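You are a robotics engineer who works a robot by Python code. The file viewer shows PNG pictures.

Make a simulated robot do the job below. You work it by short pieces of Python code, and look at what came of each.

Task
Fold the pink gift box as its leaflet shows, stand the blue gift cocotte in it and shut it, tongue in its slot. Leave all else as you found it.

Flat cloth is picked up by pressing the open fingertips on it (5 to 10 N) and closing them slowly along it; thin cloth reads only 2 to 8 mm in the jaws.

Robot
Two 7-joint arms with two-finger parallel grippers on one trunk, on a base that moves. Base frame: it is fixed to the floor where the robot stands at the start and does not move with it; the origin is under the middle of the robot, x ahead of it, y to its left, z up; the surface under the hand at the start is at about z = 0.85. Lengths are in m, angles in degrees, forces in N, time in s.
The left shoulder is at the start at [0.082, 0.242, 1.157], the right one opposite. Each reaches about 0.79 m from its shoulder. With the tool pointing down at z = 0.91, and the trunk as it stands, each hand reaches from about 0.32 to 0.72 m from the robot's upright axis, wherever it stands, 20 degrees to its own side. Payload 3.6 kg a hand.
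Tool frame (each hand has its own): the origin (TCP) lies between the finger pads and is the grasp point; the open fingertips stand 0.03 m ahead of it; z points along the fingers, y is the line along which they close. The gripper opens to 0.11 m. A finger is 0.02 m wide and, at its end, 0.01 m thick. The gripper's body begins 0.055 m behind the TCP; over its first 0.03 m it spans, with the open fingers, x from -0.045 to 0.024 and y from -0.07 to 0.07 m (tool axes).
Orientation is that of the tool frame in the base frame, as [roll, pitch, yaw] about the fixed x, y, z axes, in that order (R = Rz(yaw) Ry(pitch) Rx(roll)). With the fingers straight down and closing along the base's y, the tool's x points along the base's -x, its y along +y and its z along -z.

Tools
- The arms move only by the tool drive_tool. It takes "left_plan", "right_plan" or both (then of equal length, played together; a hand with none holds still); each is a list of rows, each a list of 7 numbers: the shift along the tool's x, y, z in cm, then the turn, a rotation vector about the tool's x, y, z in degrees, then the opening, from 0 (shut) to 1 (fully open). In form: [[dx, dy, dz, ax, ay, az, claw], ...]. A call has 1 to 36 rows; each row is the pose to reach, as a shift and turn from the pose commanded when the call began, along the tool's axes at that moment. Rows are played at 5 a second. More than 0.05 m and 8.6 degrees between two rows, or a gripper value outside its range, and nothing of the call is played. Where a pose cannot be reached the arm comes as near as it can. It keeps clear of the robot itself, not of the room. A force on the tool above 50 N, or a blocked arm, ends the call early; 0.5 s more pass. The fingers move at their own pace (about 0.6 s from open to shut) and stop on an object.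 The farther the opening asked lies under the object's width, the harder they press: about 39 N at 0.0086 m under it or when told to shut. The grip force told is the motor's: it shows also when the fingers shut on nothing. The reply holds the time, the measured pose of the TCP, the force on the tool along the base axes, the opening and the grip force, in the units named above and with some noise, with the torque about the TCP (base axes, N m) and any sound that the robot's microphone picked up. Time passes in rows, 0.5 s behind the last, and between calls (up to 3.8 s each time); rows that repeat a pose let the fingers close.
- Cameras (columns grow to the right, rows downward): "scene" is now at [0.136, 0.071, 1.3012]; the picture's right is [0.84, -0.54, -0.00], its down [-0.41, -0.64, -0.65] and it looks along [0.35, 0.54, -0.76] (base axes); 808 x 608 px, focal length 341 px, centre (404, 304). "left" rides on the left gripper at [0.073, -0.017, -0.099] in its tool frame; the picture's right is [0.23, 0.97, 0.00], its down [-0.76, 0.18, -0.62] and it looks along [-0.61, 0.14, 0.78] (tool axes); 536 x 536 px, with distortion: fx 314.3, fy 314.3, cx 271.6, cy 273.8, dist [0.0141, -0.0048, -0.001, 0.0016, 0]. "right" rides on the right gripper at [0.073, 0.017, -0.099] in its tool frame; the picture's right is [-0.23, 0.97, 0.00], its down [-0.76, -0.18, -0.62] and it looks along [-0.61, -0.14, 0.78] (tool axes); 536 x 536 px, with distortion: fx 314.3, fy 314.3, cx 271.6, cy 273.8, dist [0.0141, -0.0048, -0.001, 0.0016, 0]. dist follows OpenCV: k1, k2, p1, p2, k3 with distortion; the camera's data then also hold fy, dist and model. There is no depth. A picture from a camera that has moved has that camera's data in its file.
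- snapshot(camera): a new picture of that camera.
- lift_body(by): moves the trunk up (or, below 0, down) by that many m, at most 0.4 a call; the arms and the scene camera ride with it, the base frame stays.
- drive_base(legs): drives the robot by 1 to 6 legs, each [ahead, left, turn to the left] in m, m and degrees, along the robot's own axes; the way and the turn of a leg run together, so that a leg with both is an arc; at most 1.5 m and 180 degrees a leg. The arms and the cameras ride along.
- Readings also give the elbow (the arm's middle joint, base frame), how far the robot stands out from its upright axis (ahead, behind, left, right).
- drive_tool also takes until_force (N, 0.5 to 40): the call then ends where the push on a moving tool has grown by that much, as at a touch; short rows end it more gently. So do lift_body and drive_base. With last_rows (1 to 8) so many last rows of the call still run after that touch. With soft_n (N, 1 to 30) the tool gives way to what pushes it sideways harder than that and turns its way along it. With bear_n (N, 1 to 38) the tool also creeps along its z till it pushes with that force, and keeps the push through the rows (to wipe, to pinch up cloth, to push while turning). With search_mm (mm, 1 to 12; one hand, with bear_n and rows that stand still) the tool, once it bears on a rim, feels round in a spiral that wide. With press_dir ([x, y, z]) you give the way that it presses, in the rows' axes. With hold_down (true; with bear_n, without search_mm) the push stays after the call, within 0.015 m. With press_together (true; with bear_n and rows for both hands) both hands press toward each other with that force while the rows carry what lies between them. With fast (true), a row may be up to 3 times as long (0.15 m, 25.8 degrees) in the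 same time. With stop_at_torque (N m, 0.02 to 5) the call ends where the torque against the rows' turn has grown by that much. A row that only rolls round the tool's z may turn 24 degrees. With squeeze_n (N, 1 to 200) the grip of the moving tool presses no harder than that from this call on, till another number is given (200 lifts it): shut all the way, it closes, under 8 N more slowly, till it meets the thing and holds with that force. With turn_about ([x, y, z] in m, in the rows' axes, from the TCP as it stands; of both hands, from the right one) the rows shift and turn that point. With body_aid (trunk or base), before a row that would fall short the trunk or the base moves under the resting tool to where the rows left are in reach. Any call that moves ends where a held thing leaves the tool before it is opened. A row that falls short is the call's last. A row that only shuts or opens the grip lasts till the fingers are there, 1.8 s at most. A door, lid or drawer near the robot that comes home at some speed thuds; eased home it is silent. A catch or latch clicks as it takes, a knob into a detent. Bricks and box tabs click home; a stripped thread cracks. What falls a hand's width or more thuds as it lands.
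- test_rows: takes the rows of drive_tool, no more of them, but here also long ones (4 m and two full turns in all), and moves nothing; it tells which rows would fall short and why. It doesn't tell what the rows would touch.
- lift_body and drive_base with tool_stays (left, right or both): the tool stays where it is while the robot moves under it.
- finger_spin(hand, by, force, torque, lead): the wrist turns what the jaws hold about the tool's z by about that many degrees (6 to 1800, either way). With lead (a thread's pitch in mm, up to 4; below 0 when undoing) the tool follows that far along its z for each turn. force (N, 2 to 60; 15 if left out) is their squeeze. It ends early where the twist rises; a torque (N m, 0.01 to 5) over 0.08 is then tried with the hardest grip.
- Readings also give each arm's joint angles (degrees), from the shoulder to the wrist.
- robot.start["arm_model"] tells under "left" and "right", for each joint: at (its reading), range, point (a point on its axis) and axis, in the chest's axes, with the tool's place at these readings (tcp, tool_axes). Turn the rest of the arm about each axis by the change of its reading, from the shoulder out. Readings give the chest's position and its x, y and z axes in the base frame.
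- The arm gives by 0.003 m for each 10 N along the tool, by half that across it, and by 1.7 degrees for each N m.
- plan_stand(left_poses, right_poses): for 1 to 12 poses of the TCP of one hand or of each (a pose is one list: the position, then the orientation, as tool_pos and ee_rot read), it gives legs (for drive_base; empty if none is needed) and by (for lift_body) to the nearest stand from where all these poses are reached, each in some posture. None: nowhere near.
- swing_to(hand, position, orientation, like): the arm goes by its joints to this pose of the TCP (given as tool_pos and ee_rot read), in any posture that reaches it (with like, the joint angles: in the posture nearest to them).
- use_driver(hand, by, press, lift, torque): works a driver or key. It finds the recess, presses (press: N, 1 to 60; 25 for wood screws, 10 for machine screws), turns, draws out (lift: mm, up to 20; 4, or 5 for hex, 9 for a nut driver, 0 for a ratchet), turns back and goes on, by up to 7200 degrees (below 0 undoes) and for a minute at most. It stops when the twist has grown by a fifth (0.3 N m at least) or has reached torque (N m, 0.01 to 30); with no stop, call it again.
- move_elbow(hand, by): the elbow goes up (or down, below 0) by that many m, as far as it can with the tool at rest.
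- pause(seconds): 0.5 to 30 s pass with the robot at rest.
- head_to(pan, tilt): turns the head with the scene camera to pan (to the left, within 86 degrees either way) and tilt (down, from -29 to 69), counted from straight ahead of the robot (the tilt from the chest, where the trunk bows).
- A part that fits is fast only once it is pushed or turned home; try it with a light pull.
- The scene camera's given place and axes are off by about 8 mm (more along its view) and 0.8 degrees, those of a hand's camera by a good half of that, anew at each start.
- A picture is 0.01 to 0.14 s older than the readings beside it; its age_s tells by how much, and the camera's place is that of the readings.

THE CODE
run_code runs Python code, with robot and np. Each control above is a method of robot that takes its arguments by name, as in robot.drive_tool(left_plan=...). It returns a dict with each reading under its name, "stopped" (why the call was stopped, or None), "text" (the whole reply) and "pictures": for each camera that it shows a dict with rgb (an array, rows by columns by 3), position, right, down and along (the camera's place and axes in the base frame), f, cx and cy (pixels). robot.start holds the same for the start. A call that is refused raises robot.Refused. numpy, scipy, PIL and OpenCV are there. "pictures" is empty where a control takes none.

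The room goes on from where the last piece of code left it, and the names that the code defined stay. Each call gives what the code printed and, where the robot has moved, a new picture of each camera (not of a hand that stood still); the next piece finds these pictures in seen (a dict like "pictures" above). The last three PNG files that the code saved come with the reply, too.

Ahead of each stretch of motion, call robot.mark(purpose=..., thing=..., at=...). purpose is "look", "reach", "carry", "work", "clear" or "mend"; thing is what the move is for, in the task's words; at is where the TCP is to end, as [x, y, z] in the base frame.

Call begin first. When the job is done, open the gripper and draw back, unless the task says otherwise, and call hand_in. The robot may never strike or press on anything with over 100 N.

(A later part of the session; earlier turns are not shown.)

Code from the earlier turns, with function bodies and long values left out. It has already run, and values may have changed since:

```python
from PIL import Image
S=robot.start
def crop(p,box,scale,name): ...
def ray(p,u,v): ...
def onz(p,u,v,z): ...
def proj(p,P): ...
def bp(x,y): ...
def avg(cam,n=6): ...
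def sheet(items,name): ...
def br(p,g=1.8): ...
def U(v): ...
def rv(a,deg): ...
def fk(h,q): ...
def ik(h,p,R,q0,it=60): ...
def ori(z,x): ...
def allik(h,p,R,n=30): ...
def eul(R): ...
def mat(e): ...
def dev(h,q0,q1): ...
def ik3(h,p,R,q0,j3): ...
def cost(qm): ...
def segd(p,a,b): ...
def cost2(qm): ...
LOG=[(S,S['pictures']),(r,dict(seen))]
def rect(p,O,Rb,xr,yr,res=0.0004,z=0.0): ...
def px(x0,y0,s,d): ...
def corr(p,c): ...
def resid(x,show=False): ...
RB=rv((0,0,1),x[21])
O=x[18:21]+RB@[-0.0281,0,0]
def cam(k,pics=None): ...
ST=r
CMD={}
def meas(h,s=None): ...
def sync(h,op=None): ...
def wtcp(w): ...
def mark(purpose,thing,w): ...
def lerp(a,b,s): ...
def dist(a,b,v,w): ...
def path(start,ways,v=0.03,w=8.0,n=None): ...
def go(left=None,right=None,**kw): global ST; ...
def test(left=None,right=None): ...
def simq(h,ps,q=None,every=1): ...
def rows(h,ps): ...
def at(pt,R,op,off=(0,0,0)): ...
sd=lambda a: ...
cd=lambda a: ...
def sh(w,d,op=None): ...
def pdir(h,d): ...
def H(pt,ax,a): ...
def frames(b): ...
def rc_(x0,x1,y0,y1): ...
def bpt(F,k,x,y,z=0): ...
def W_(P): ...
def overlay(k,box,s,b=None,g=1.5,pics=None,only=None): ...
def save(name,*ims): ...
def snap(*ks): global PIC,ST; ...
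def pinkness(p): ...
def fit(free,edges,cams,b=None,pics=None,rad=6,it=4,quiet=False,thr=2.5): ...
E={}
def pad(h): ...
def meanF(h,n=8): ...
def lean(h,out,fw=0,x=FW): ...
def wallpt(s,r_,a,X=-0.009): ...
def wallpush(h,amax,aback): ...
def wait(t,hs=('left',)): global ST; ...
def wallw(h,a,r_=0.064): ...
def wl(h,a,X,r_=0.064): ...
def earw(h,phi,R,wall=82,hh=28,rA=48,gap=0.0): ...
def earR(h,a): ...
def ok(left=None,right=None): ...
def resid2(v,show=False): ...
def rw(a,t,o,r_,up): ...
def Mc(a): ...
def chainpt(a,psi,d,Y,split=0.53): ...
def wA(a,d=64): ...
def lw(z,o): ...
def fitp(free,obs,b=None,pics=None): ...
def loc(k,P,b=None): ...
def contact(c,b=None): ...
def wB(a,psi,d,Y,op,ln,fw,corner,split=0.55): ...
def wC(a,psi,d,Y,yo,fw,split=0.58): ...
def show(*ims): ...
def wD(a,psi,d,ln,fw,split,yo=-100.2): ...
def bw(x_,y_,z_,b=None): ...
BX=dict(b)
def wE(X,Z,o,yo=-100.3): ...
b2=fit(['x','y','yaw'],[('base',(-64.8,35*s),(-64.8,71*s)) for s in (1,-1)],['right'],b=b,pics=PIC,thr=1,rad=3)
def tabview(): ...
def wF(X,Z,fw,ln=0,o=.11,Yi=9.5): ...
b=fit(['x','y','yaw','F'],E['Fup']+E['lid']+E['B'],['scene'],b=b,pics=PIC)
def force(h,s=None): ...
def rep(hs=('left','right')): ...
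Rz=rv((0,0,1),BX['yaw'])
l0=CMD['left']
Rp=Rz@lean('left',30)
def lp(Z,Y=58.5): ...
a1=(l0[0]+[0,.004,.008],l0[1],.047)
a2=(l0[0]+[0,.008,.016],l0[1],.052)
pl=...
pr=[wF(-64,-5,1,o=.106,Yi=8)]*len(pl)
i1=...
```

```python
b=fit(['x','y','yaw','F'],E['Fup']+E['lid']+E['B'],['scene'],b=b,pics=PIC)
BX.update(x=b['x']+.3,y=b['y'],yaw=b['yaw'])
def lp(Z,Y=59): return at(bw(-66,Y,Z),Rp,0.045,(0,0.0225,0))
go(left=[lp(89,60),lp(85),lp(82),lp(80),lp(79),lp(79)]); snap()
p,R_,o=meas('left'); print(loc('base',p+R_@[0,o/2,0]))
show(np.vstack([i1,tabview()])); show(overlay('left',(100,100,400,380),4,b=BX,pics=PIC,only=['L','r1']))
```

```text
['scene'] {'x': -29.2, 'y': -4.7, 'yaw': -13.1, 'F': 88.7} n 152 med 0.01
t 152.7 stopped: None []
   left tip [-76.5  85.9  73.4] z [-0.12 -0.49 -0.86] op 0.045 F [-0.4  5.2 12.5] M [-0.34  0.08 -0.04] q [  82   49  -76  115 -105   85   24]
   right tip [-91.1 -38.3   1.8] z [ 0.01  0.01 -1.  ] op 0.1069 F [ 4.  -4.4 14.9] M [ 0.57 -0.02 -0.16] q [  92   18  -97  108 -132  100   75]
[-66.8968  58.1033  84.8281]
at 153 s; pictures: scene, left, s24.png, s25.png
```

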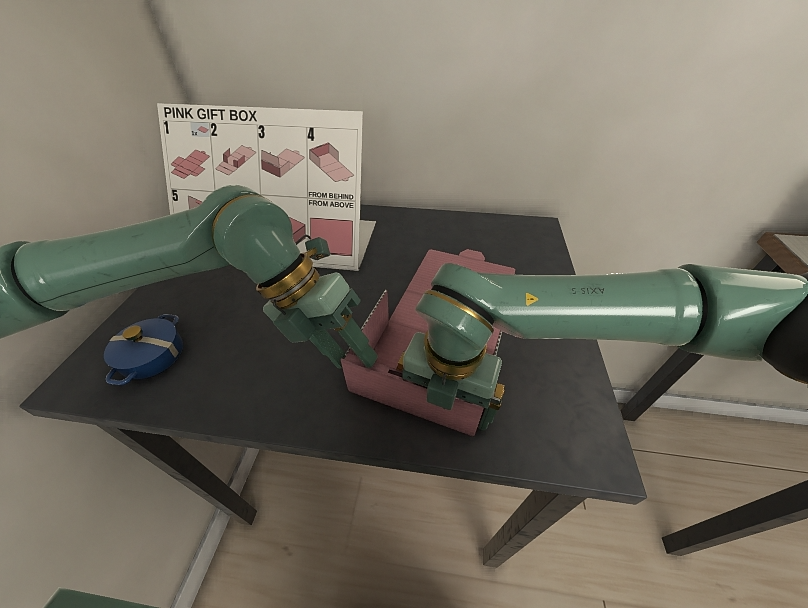

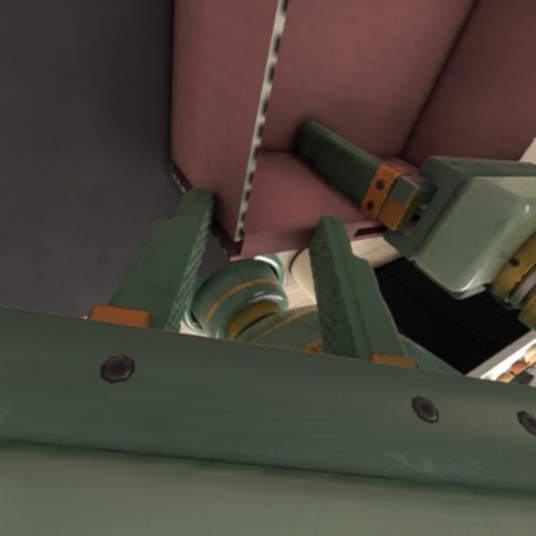

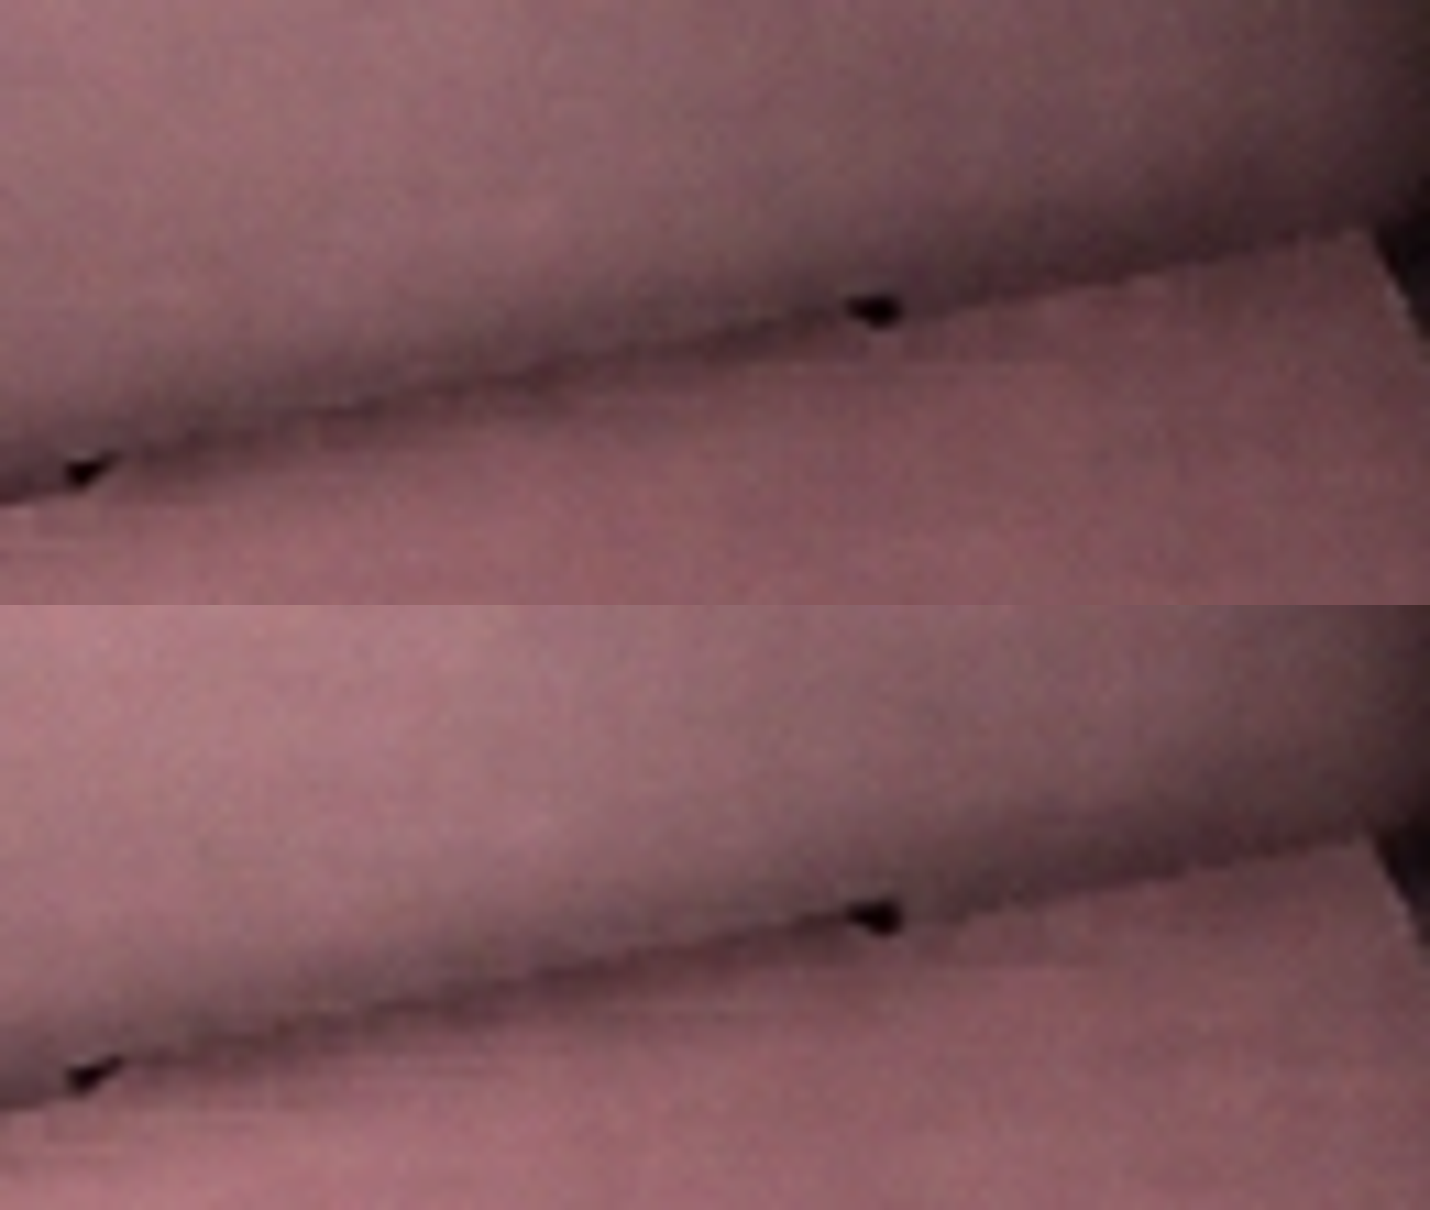

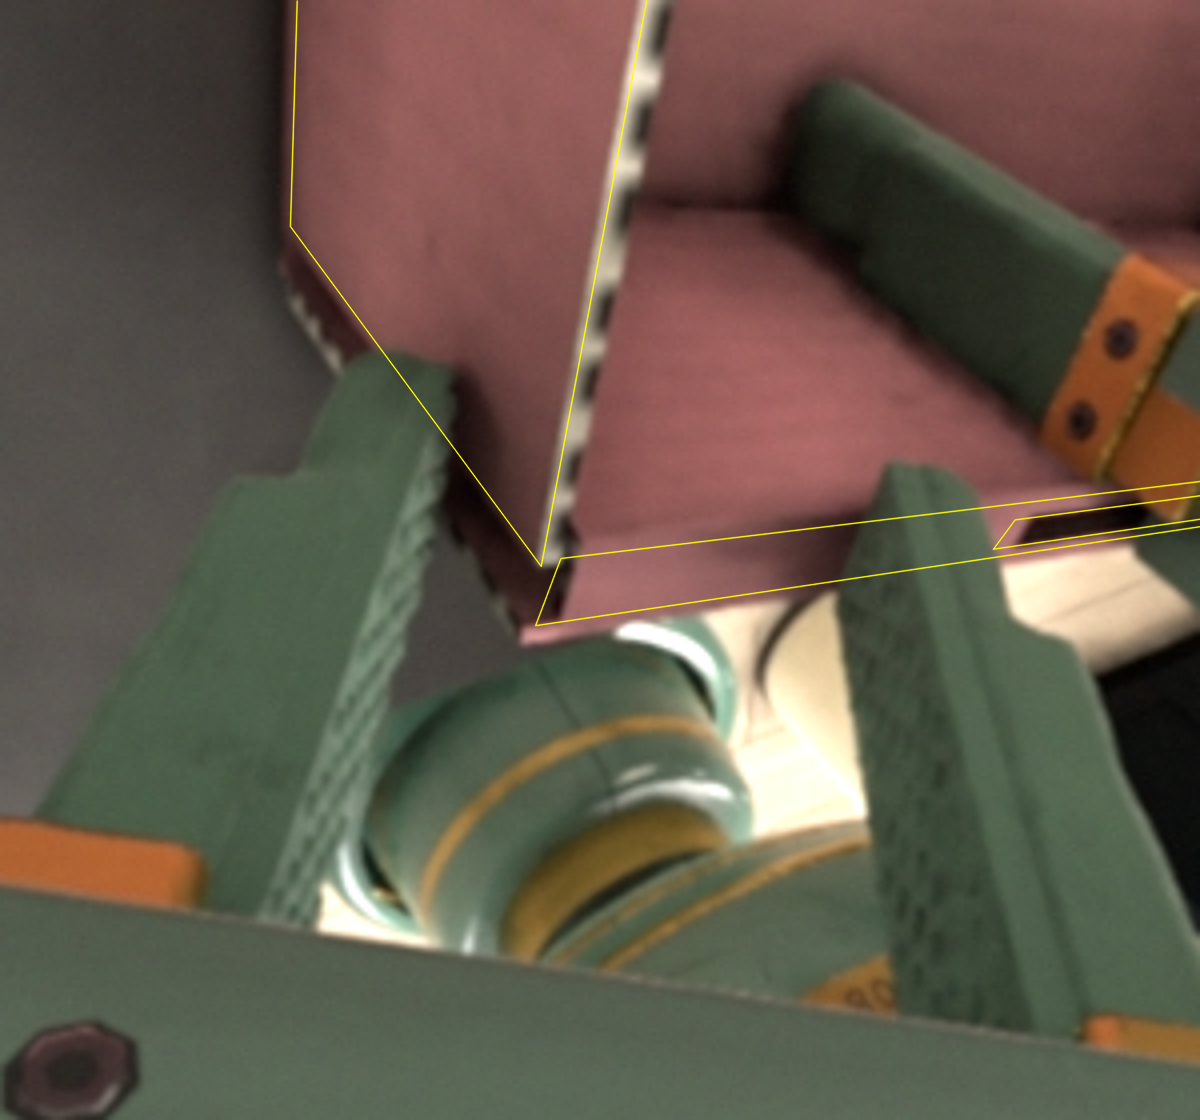

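```python
BX.update(F=88.7,r1=84,r2=95,eL=86,eR=86,B=0,lid=0,tg=0)
def tilted(b,pit):
    piv=np.array([-79,0,-2.]); G=frames({**b,'pitch':0,'z':0})['base']@H(piv,(0,1,0),-pit)
    return {**b,'pitch':-pit,'x':G[0,3],'y':G[1,3],'z':G[2,3]}
GAM=10; PX=160.6+118; PY=-66
def lidw(b,op,back=0.0):
    Fl=frames(b)['lid']; R=Fl[:3,:3]@ori((sd(GAM),cd(GAM),0),(1,0,0))
    return (bpt({'l':Fl},'l',PX,PY,-1.0)-back*R[:,2],R,op)
bt={**tilted(BX,24),'B':-7,'lid':-2}
r0=CMD['right']; Rv=r0[1]
def rb(X,Y,Z,R,o): return (bw(X,Y,Z),R,o)
ways=[sh(r0,[0,0,.008],.11),rb(-48,-49,20,Rv,.11),rb(-35,-60,95,Rz@lean('right',12),.11),rb(40,-125,125,Rz@lean('right',45),.08),lidw(bt,.05,.075)]
pr=path(r0,ways,v=0.035)
q=simq('right',pr,every=4)
seq=[lidw(bt,.05),lidw({**BX,'B':35},0),lidw({**BX,'B':60},0),lidw({**BX,'B':89},0),lidw({**BX,'B':86,'lid':45},0),lidw({**BX,'B':88,'lid':84},0)]
ps=path(pr[-1],seq,v=0.03); q=simq('right',ps,q,every=3); test(right=pr+seq)
l0=CMD['left']; cL=l0[0]+l0[1]@[0,.0225,0]; c0=bw(-68.5,58,85)
def tiltw(pit,press=0.0):
    d=bw(-68.5,58,85,tilted(BX,pit))-c0
    return at(cL+d+[0,0,press],Rz@lean('left',30-min(10,pit)),0.045,(0,0.0225,0))
simq('left',[tiltw(a) for a in (0,8,16,24)]); test(left=[tiltw(a) for a in (8,16,24)])
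```

```text
0 [-86. -43.  27.] [  97.   19.  -98.  109. -126.   98.   75.] el [-0.11 -0.33  0.29] 
4 [-51. -90. 108.] [  98.   44.  -88.  120. -112.   77.   67.] el [-0.17 -0.46  0.3 ] 
8 [  28. -150.  122.] [ 78.  59. -73. 108. -82.  50.  32.] el [-0.25 -0.51  0.25] 
12 [ 148. -187.  115.] [ 60.  42. -51.  68. -50.  59. -28.] el [-0.22 -0.45  0.16] 
13 [ 178. -196.  114.] [ 62.  33. -48.  50. -48.  71. -43.] el [-0.19 -0.41  0.15] 
0 [ 189. -170.  115.] [ 63.  30. -49.  48. -49.  69. -43.] el [-0.18 -0.39  0.15] 
3 [ 199. -125.  117.] [ 64.  23. -48.  44. -50.  68. -54.] el [-0.17 -0.36  0.15] 
6 [ 157. -115.  150.] [ 57.  29. -43.  65. -50.  60. -68.] el [-0.2  -0.39  0.13] 
9 [  89. -100.  188.] [ 49.  35. -38.  87. -52.  52. -79.] el [-0.23 -0.43  0.12] 
12 [ 22. -84. 200.] [ 40.  38. -33. 102. -57.  49. -95.] el [-0.27 -0.44  0.1 ] 
15 [-18. -75. 184.] [  34.   37.  -29.  108.  -64.   53. -116.] el [-0.29 -0.44  0.08] 
18 [-51. -67. 157.] [  27.   35.  -25.  111.  -72.   59. -139.] el [-0.31 -0.43  0.06] 
21 [-75. -62. 117.] [  21.   32.  -23.  111.  -81.   66. -164.] el [-0.34 -0.41  0.05] 
22 [-83. -60. 103.] [  19.   31.  -22.  112.  -84.   67. -171.] el [-0.35 -0.41  0.04] ERR 0.004
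every row is in reach
0 [-75.  87.  68.] [  83.   49.  -78.  115. -105.   84.   24.] el [-0.2   0.44  0.25] 
1 [-87.  91.  71.] [  88.   47.  -83.  119. -111.   89.   30.] el [-0.19  0.43  0.26] 
2 [-99.  94.  71.] [  90.   48.  -85.  122. -112.   89.   33.] el [-0.19  0.43  0.27] 
3 [-110.   96.   68.] [  91.   49.  -86.  124. -112.   88.   35.] el [-0.2   0.44  0.27] 
every row is in reach
at 153 s; pictures: scene
```

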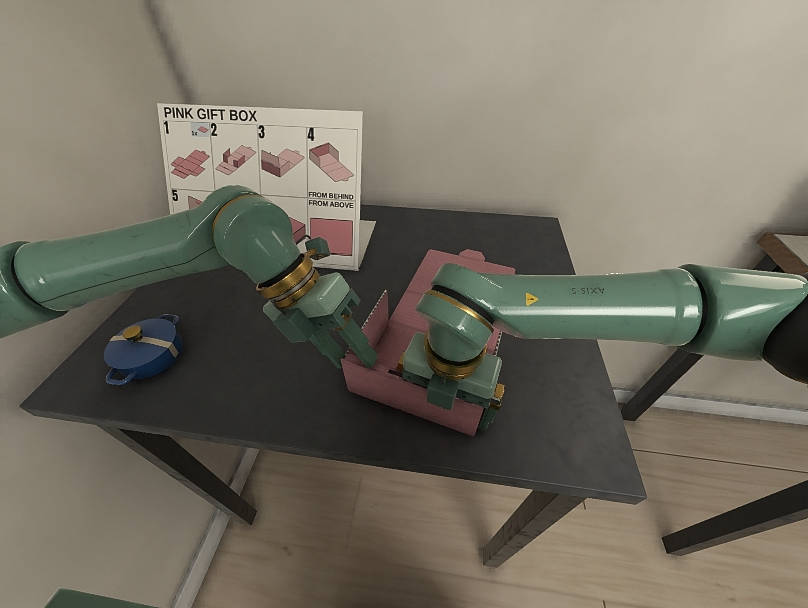

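```python
pr=[sh(r0,[0,0,.006],.11),sh(r0,[.002,-.002,.013],.11)]+path(sh(r0,[.002,-.002,.013],.11),ways[1:],v=0.028,w=7)
n=len(pr); pl=[l0]*(n-9)+[tiltw(a) for a in (1.5,4,7,10,13,16,19,22,24)]
print(n); mark('reach','pink gift box: lid edge',lidw(bt,.05))
if ok(left=pl,right=pr):
    go(left=pl,right=pr); snap()
    b=fit(['x','y','z','yaw','pitch','B','lid'],E['Fup']+E['lid']+E['B']+E['R']+E['tslot'],['scene'],b=bt,pics=PIC,rad=10)
    show(overlay('scene',(300,150,640,470),3.5,b=b,pics=PIC),overlay('right',(0,0,436,380),2,b=b,pics=PIC))
```

```text
18
t 157.5 stopped: None []
   left tip [-112.5   95.2   73.1] z [-0.08 -0.34 -0.94] op 0.045 F [-1.1  3.  10.8] M [-0.3   0.08 -0.1 ] q [  87   49  -80  124 -114   91   33]
   right tip [ 175.3 -195.9  113.5] z [0.39 0.92 0.04] op 0.0498 F [-0.2 -0.3  0.2] M [ 0.01 -0.03 -0.03] q [ 58  31 -39  52 -58  73 -40]
['scene'] {'x': -40.9, 'y': -4.4, 'z': 39.1, 'yaw': -12.8, 'pitch': -21.6, 'B': -1.3, 'lid': 3.2} n 242 med 0.22
at 158 s; pictures: scene, right, left
```

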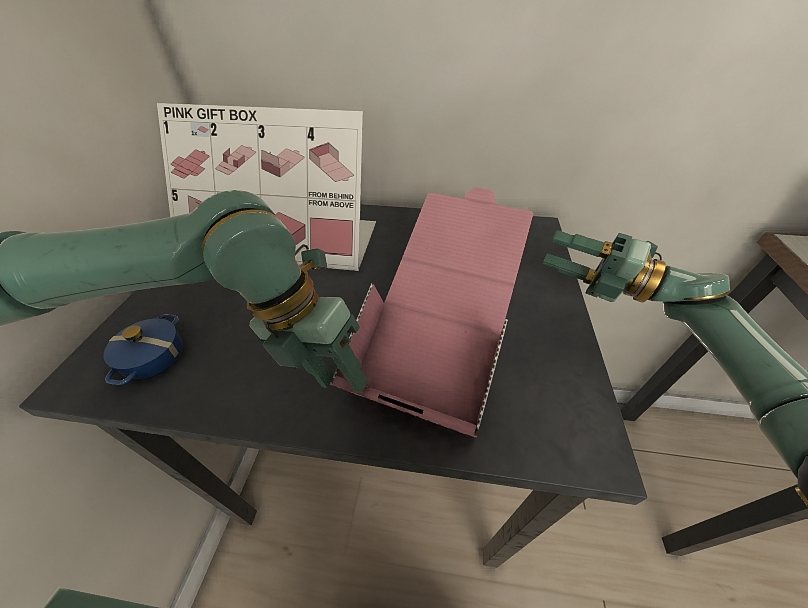

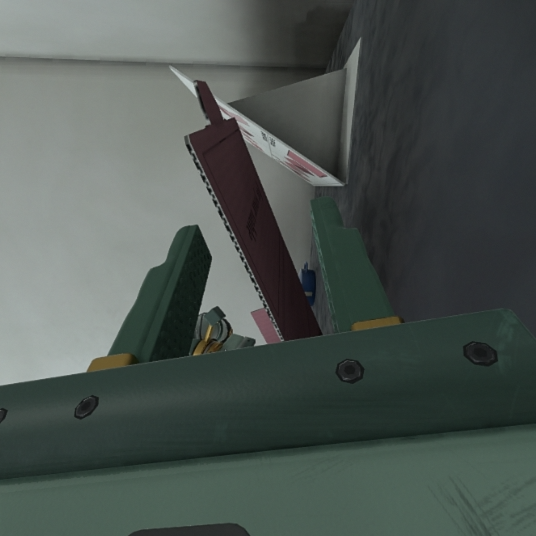

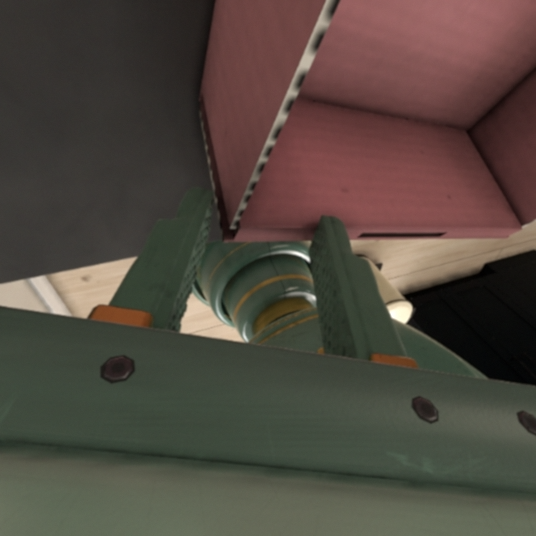

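```python
obs=[('right',('lid',307.5,-96.4,0),(185,136)),('right',('lid',307.5,96.4,-2),(236,118)),('scene',('lid',307.5,-96.4,0),(533,210)),('scene',('lid',307.5,96.4,0),(427,192)),('scene',('R',71.3,-179.1,-1),(506,320)),('scene',('L',71.3,179.1,-1),(372,284)),('scene',('F',-161,-98,-2),(477,436))]
b=fitp(['x','y','yaw','pitch','B','lid'],obs,b=bt,pics=PIC)
b=fit(['x','y','z','yaw','pitch','B','lid'],E['lid']+E['B']+E['R']+E['tslot'],['scene','right'],b=b,pics=PIC,rad=4,thr=1.5); print(bt['x'],bt['y'],bt['z'])
print(lidw(b,0)[0],lidw(bt,0)[0])
show(overlay('scene',(320,170,560,450),4,b=b,pics=PIC),overlay('right',(150,60,350,350),4,b=b,pics=PIC,only=['lid','tg']))
```

```text
{'x': -34.3, 'y': -4.3, 'yaw': -13.0, 'pitch': -23.9, 'B': -1.3, 'lid': 0.7} res [ 0.4 -0.3 -0.9  0.9 -0.1  0.9  0.5 -0.3  0.7 -1.9 -0.3 -1.7 -0.4  1.6]
['scene', 'right'] {'x': -32.9, 'y': -6.3, 'z': 29.1, 'yaw': -12.7, 'pitch': -23.5, 'B': 2.5, 'lid': -3.6} n 249 med 0.29
-36.36767998264182 -2.993331009458534 31.95928571827342
[ 0.2014 -0.1268  0.1408] [ 0.2066 -0.1271  0.117 ]
at 158 s; pictures: s27.png
```

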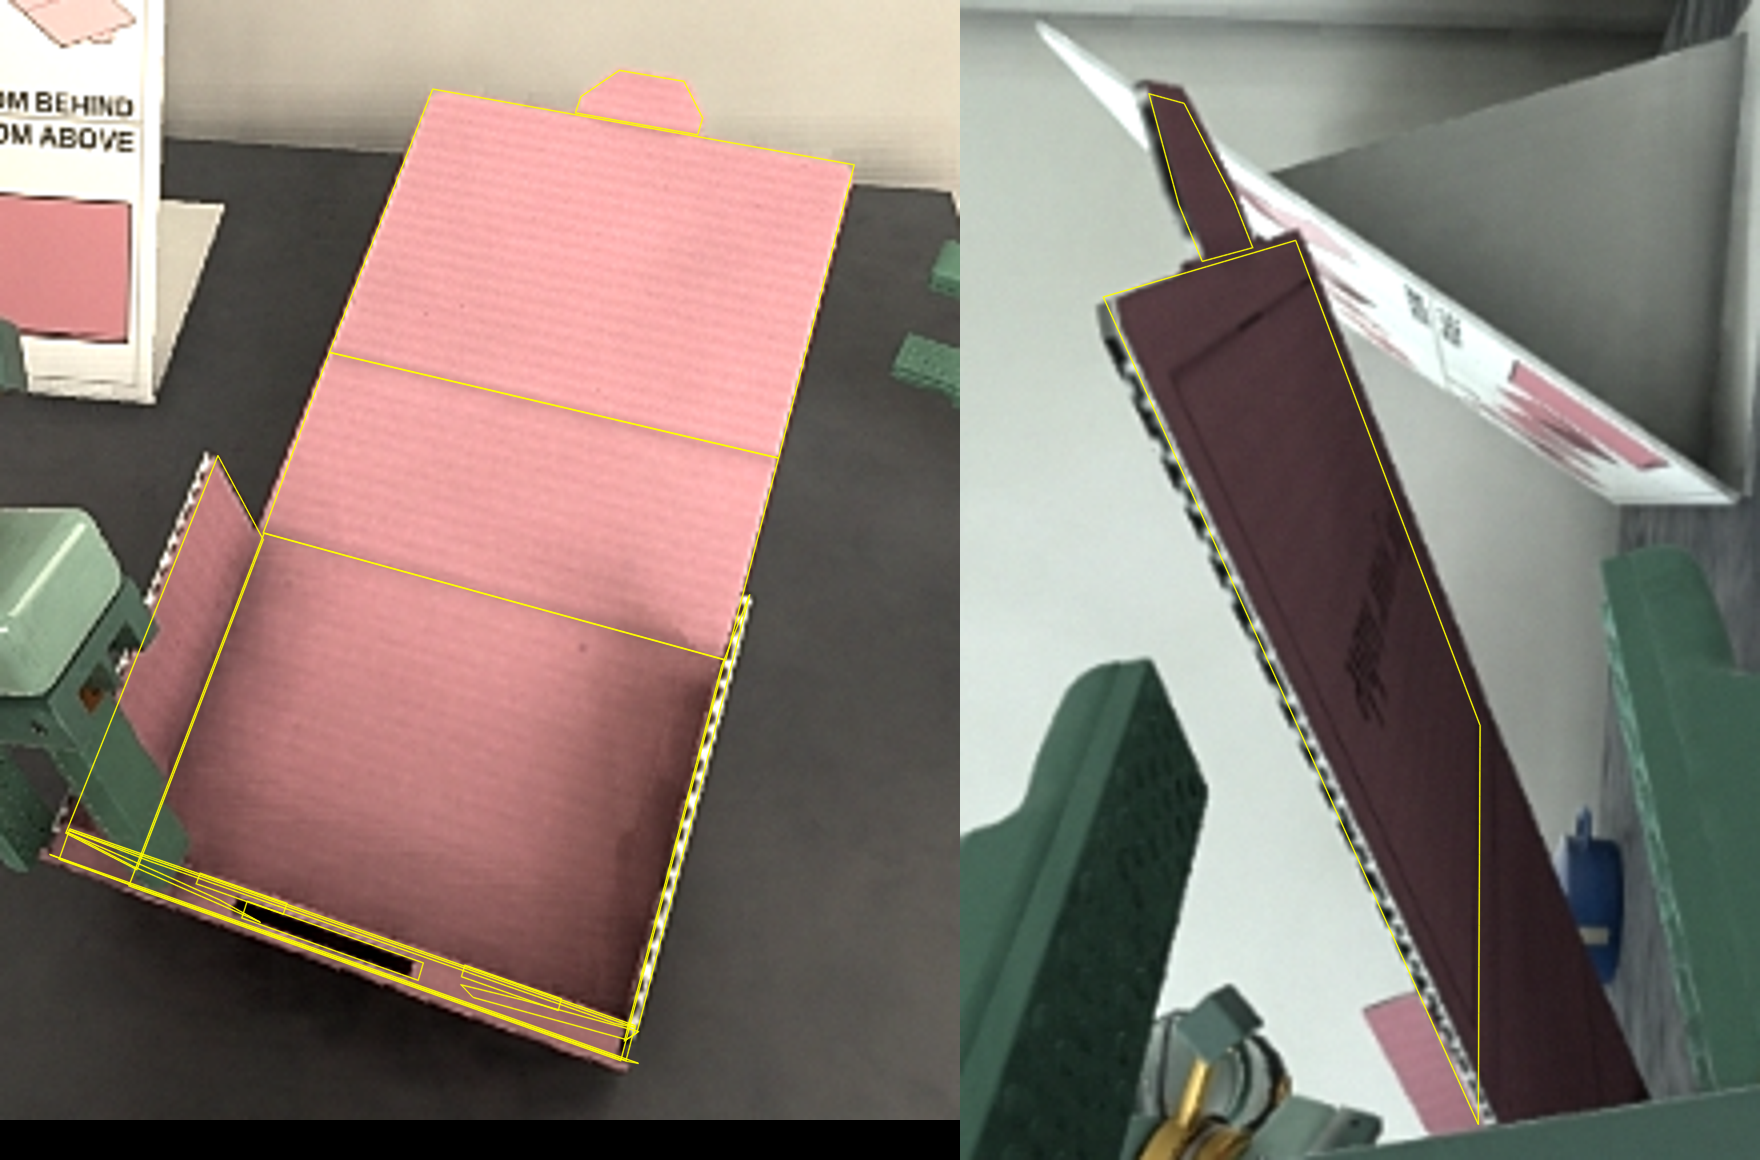

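```python
b=fitp(['x','y','z','yaw','pitch'],obs+[('scene',('r1',-165.5,29.5,-2),(320+236/4-.5,170+906/4-.5)),('scene',('r1',-165.5,-29.5,-2),(320+414/4-.5,170+970/4-.5))],b={**bt,'B':-0.3,'lid':0,'L':88.5,'R':89},pics=PIC)
PY=-81; bg=dict(b); print(lidw(bg,0)[0],lidw({**tilted(BX,23.5),'B':-0.3},0)[0])
pr=path(CMD['right'],[lidw(bg,.04,.04),lidw(bg,.025,0)],v=0.018)+[lidw(bg,.012),lidw(bg,0),lidw(bg,0)]
if ok(right=pr):
    go(right=pr,squeeze_n=25); print(ST['right_finger_force'])
```

```text
{'x': -32.3, 'y': -4.6, 'z': 28.5, 'yaw': -13.1, 'pitch': -24.1} res [ 0.3 -1.  -0.9  0.2 -0.   0.8  0.7 -0.4  1.3 -0.7 -1.1 -1.2 -0.8  1.5  0.   1.  -0.6  0.7]
[ 0.198  -0.1411  0.1402] [ 0.1953 -0.1399  0.1405]
t 160.5 stopped: None []
   left tip [-111.6   94.8   74.1] z [-0.08 -0.34 -0.94] op 0.0449 F [-1.6  1.8 11.5] M [-0.34  0.08 -0.08] q [  87   49  -80  124 -114   91   34]
   right tip [ 197.3 -140.4  139.5] z [0.38 0.92 0.06] op 0.0021 F [-0.1  0.6  0.1] M [0.03 0.02 0.03] q [ 63  25 -39  50 -60  68 -44]
24.1
at 161 s; pictures: scene, right
```

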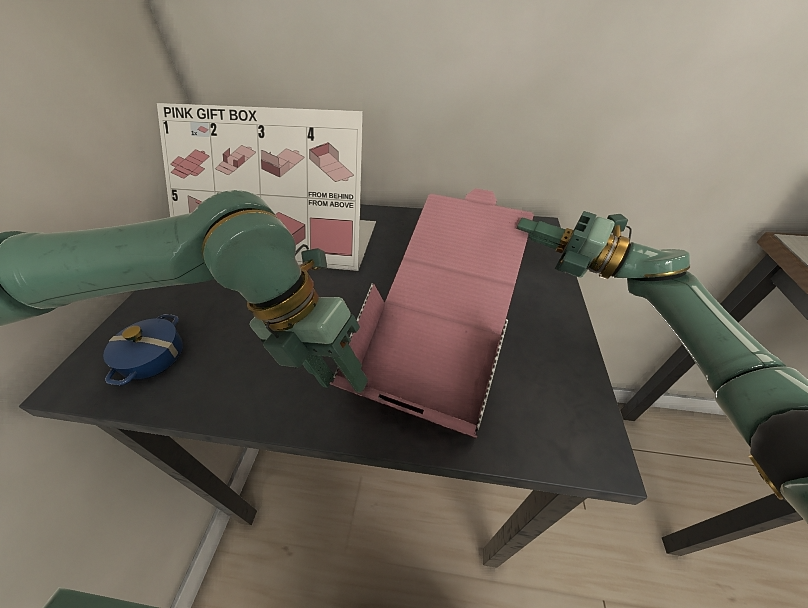

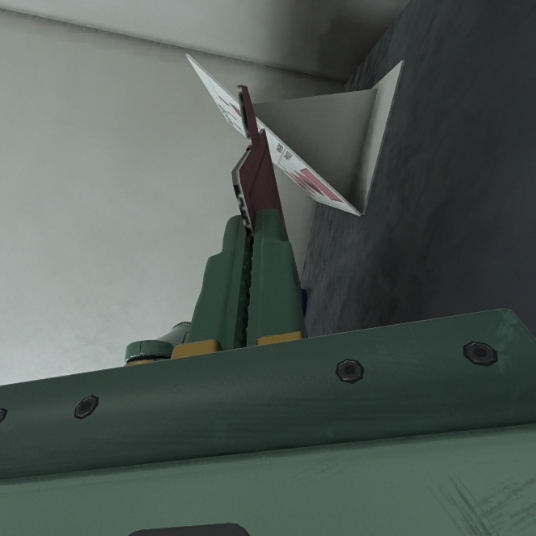

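```python
BX.update(x=BX['x']+1.2,y=BX['y']-0.6,L=88.5,R=89)
dlt=CMD['right'][0]-lidw({**tilted(BX,23.8),'B':0},0)[0]; print(dlt)
pits=[22,19,16,13,10,7,4,1.5,0]; Bs=np.linspace(3,40,9)
pr=[sh(lidw({**tilted(BX,p_),'B':B_},0),dlt*p_/23.8) for p_,B_ in zip(pits,Bs)]; pl=[tiltw(p_) for p_ in pits]
pr+=[lidw({**BX,'B':B_},0) for B_ in np.linspace(46,88,8)]; pl+=[pl[-1]]*8
mark('work','pink gift box: fold the back wall up',pr[-1])
if ok(left=pl,right=pr):
    go(left=pl,right=pr); snap()
    b=fit(['x','y','yaw','B','lid'],E['Fup']+E['lid']+E['R']+E['L'],['scene'],b={**BX,'B':88},pics=PIC)
    show(overlay('scene',(300,130,600,450),4,b=b,pics=PIC))
```

```text
[ 0.0026 -0.001  -0.003 ]
t 164.4 stopped: None []
   left tip [-75.8  85.3  72.9] z [-0.12 -0.5  -0.86] op 0.0452 F [-1.3 -0.  13.8] M [-0.46  0.2  -0.02] q [  82   48  -76  114 -105   85   23]
   right tip [  34.  -103.   202.9] z [0.24 0.96 0.16] op 0.0021 F [ 2.2 -0.5 -0.2] M [-0.05 -0.16 -0.21] q [ 38  36 -26 101 -64  53 -84]
['scene'] {'x': -30.2, 'y': -7.1, 'yaw': -13.9, 'B': 88.1, 'lid': -2.1} n 223 med 0.26
at 164 s; pictures: scene, right, left, s28.png
```

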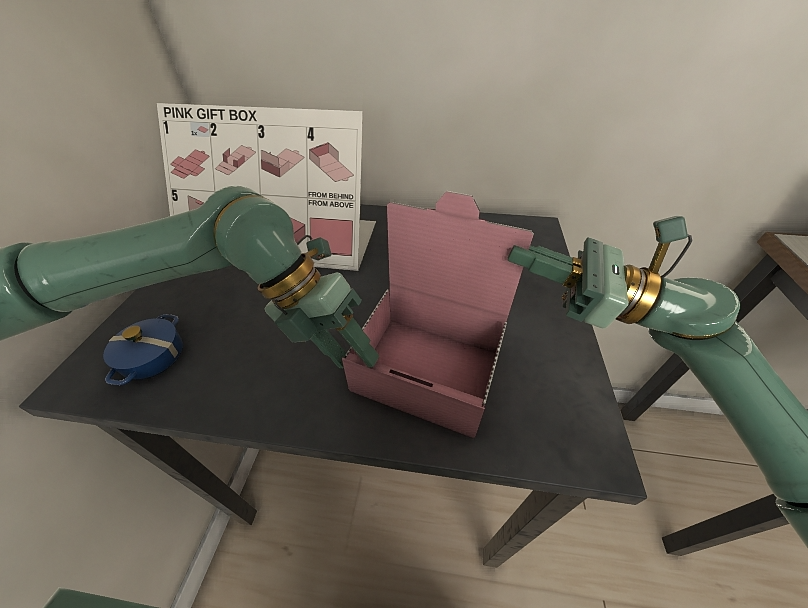

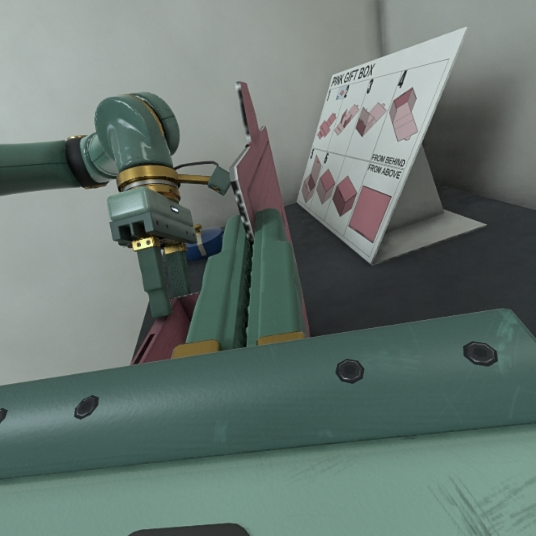

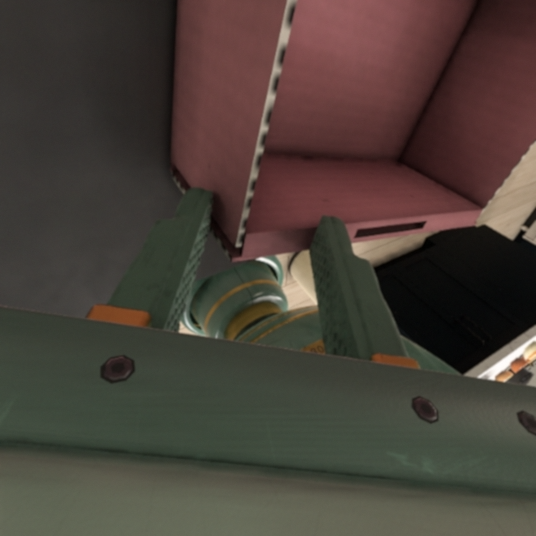

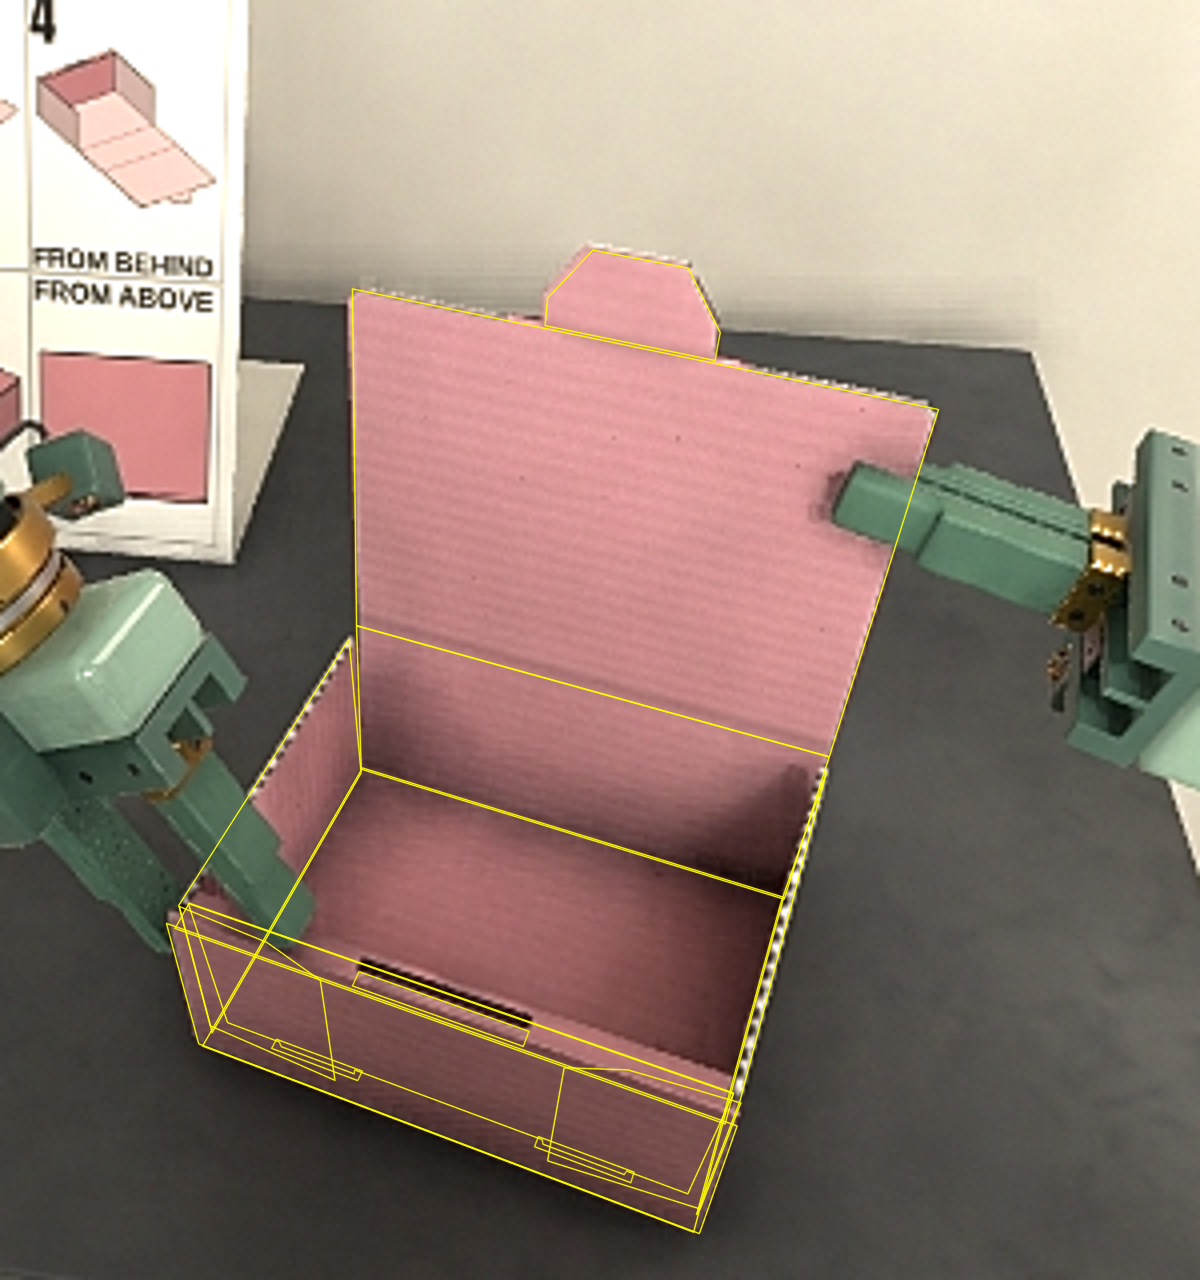

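```python
BXs=dict(b)
def tri(obs):
    A=np.zeros((3,3)); c=np.zeros(3); rs=[ray(p,*uv) for p,uv in obs]
    for o_,d in rs: M=np.eye(3)-np.outer(d,d); A+=M; c+=M@o_
    P=np.linalg.solve(A,c); return (RB.T@(P-O)*1000).round(1),[round(1000*np.linalg.norm(np.cross(P-o_,d)),1) for o_,d in rs]
def big(p,box,s,g=1.8): return np.array(Image.fromarray(br(p,g)['rgb']).crop(box).resize((int((box[2]-box[0])*s),int((box[3]-box[1])*s)),Image.BICUBIC))
show(big(PIC['scene'],(95,305,195,395),9),big(PIC['right'],(170,215,240,275),9))
```

```text
at 164 s; pictures: s29.png
```

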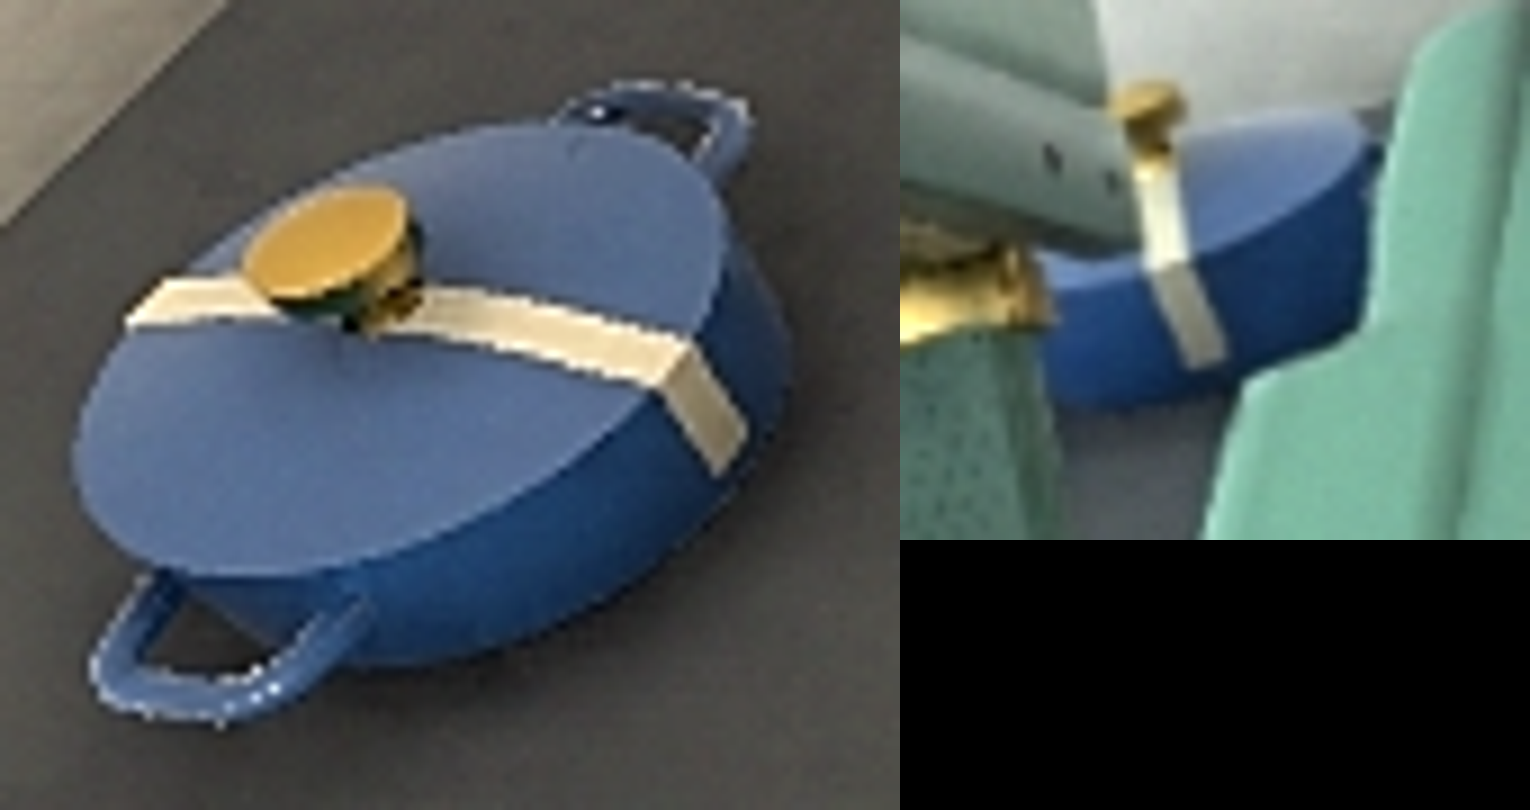

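```python
ps_=cam('scene',PIC); pl0=cam('left',LOG[0][1]); pr_=cam('right',PIC)
s_=lambda x_,y_:(ps_,(95+x_/9-.5,305+y_/9-.5)); l_=lambda x_,y_:(pl0,(230+x_/5-.5,190+y_/5-.5)); r_=lambda x_,y_:(pr_,(170+(x_-900)/9-.5,215+y_/9-.5))
CO={'knob':tri([s_(327,243),l_(374,505),r_(1148,92)]),'bandR':tri([s_(675,364),l_(119,451),r_(1167,266)]),'bandL':tri([s_(146,303),l_(618,400)]),'hN':tri([s_(150,712),l_(328,96)]),'hF':tri([s_(680,88),l_(383,618)]),'bandBot':tri([s_(733,455),r_(1207,366)])}
for k,v_ in CO.items(): print(k,v_)
d=CO['bandL'][0]-CO['bandR'][0]; print(np.linalg.norm(d),np.degrees(np.arctan2(d[1],d[0]))); d=CO['hF'][0]-CO['hN'][0]; print(np.linalg.norm(d),np.degrees(np.arctan2(d[1],d[0])))
```

```text
knob (array([-57.3, 454.7,  60.4]), [np.float64(4.6), np.float64(1.4), np.float64(5.0)])
bandR (array([-59.6, 401.6,  35.9]), [np.float64(2.9), np.float64(1.0), np.float64(2.1)])
bandL (array([-61.2, 504.9,  36.2]), [np.float64(2.4), np.float64(2.4)])
hN (array([-132.3,  452.6,   26. ]), [np.float64(2.1), np.float64(2.1)])
hF (array([  8.1, 452.7,  25.2]), [np.float64(1.7), np.float64(1.7)])
bandBot (array([-60. , 407.1,   6.6]), [np.float64(2.2), np.float64(2.2)])
103.31282592205089 90.8873757726894
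140.40231479573262 0.040808952866331086
at 164 s; pictures: none, as the robot has not moved
```

```python
BX.update(x=-29.3,y=-6.6,yaw=-13.7); Rz=rv((0,0,1),BX['yaw'])
def grasp_from(b):
    global GR
    p,R_,o=meas('right'); M=np.eye(4); M[:3,:3]=R_; M[:3,3]=p*1000; GR=np.linalg.inv(frames(b)['lid'])@M; print(GR.round(3))
def lidg(b,op=0.0):
    M=frames(b)['lid']@GR; return (M[:3,3]/1000,M[:3,:3],op)
grasp_from({**BX,'B':88.3,'lid':-0.8})
BX.update(B=66,lid=20)
def tgw(tau,r_=21,gap=0.0,b=None):
    F=frames({**(b or BX),'tg':tau}); R=Rz@lean('left',50,max(0,tau)*0.15)
    return at(bpt(F,'tg',308.5+r_,0,-2.2-gap),R,0.0,(-0.009,-0.008,0))
l0=CMD['left']
pr=path(CMD['right'],[lidg({**BX,'B':77,'lid':10}),lidg(BX)],n=5)
wsl=[sh(l0,[0,.002,.012]),(bw(-55,92,125),Rz@lean('left',36),0.03),(bw(10,85,225),Rz@lean('left',46),0),sh(tgw(0,gap=0),[-.012,.025,.028]),sh(tgw(0,gap=7),[0,.008,.016]),tgw(0,gap=7)]
pl=[l0]*5+[wsl[0]]+path(wsl[0],wsl[1:],v=0.028)
pr+=[pr[-1]]*(len(pl)-5)
mark('reach','pink gift box: tongue',pl[-1])
if ok(left=pl+[tgw(50),tgw(100)],right=pr+[pr[-1]]*2):
    go(left=pl,right=pr); snap()
    b=fit(['x','y','yaw','B','lid'],E['Fup']+E['lid']+E['R']+E['L']+E['B'],['scene'],b=BX,pics=PIC)
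    show(overlay('scene',(320,130,600,450),3.5,b=b,pics=PIC),overlay('right',(130,0,400,300),3.5,b=b,pics=PIC,only=['lid','tg']))
```

```text
[[  0.986   0.007   0.165 277.621]
 [ -0.165  -0.001   0.986 -78.639]
 [  0.007  -1.      0.001  -3.175]
 [  0.      0.      0.      1.   ]]
t 168.6 stopped: None []
   left tip [102.2 -46.5 249.9] z [-0.18 -0.74 -0.65] op 0.0 F [-0.5  0.5  0. ] M [0.04 0.02 0.01] q [102   9 -71  43 -89 103  -8]
   right tip [  69.3 -111.6  195.2] z [0.25 0.96 0.16] op 0.0021 F [ 0.4 -0.4  2.8] M [ 0.37  0.04 -0.03] q [ 43  34 -28  91 -64  59 -88]
['scene'] {'x': -29.5, 'y': -8.4, 'yaw': -13.4, 'B': 67.3, 'lid': 18.1} n 265 med 0.26
at 169 s; pictures: scene, right, left, s30.png
```

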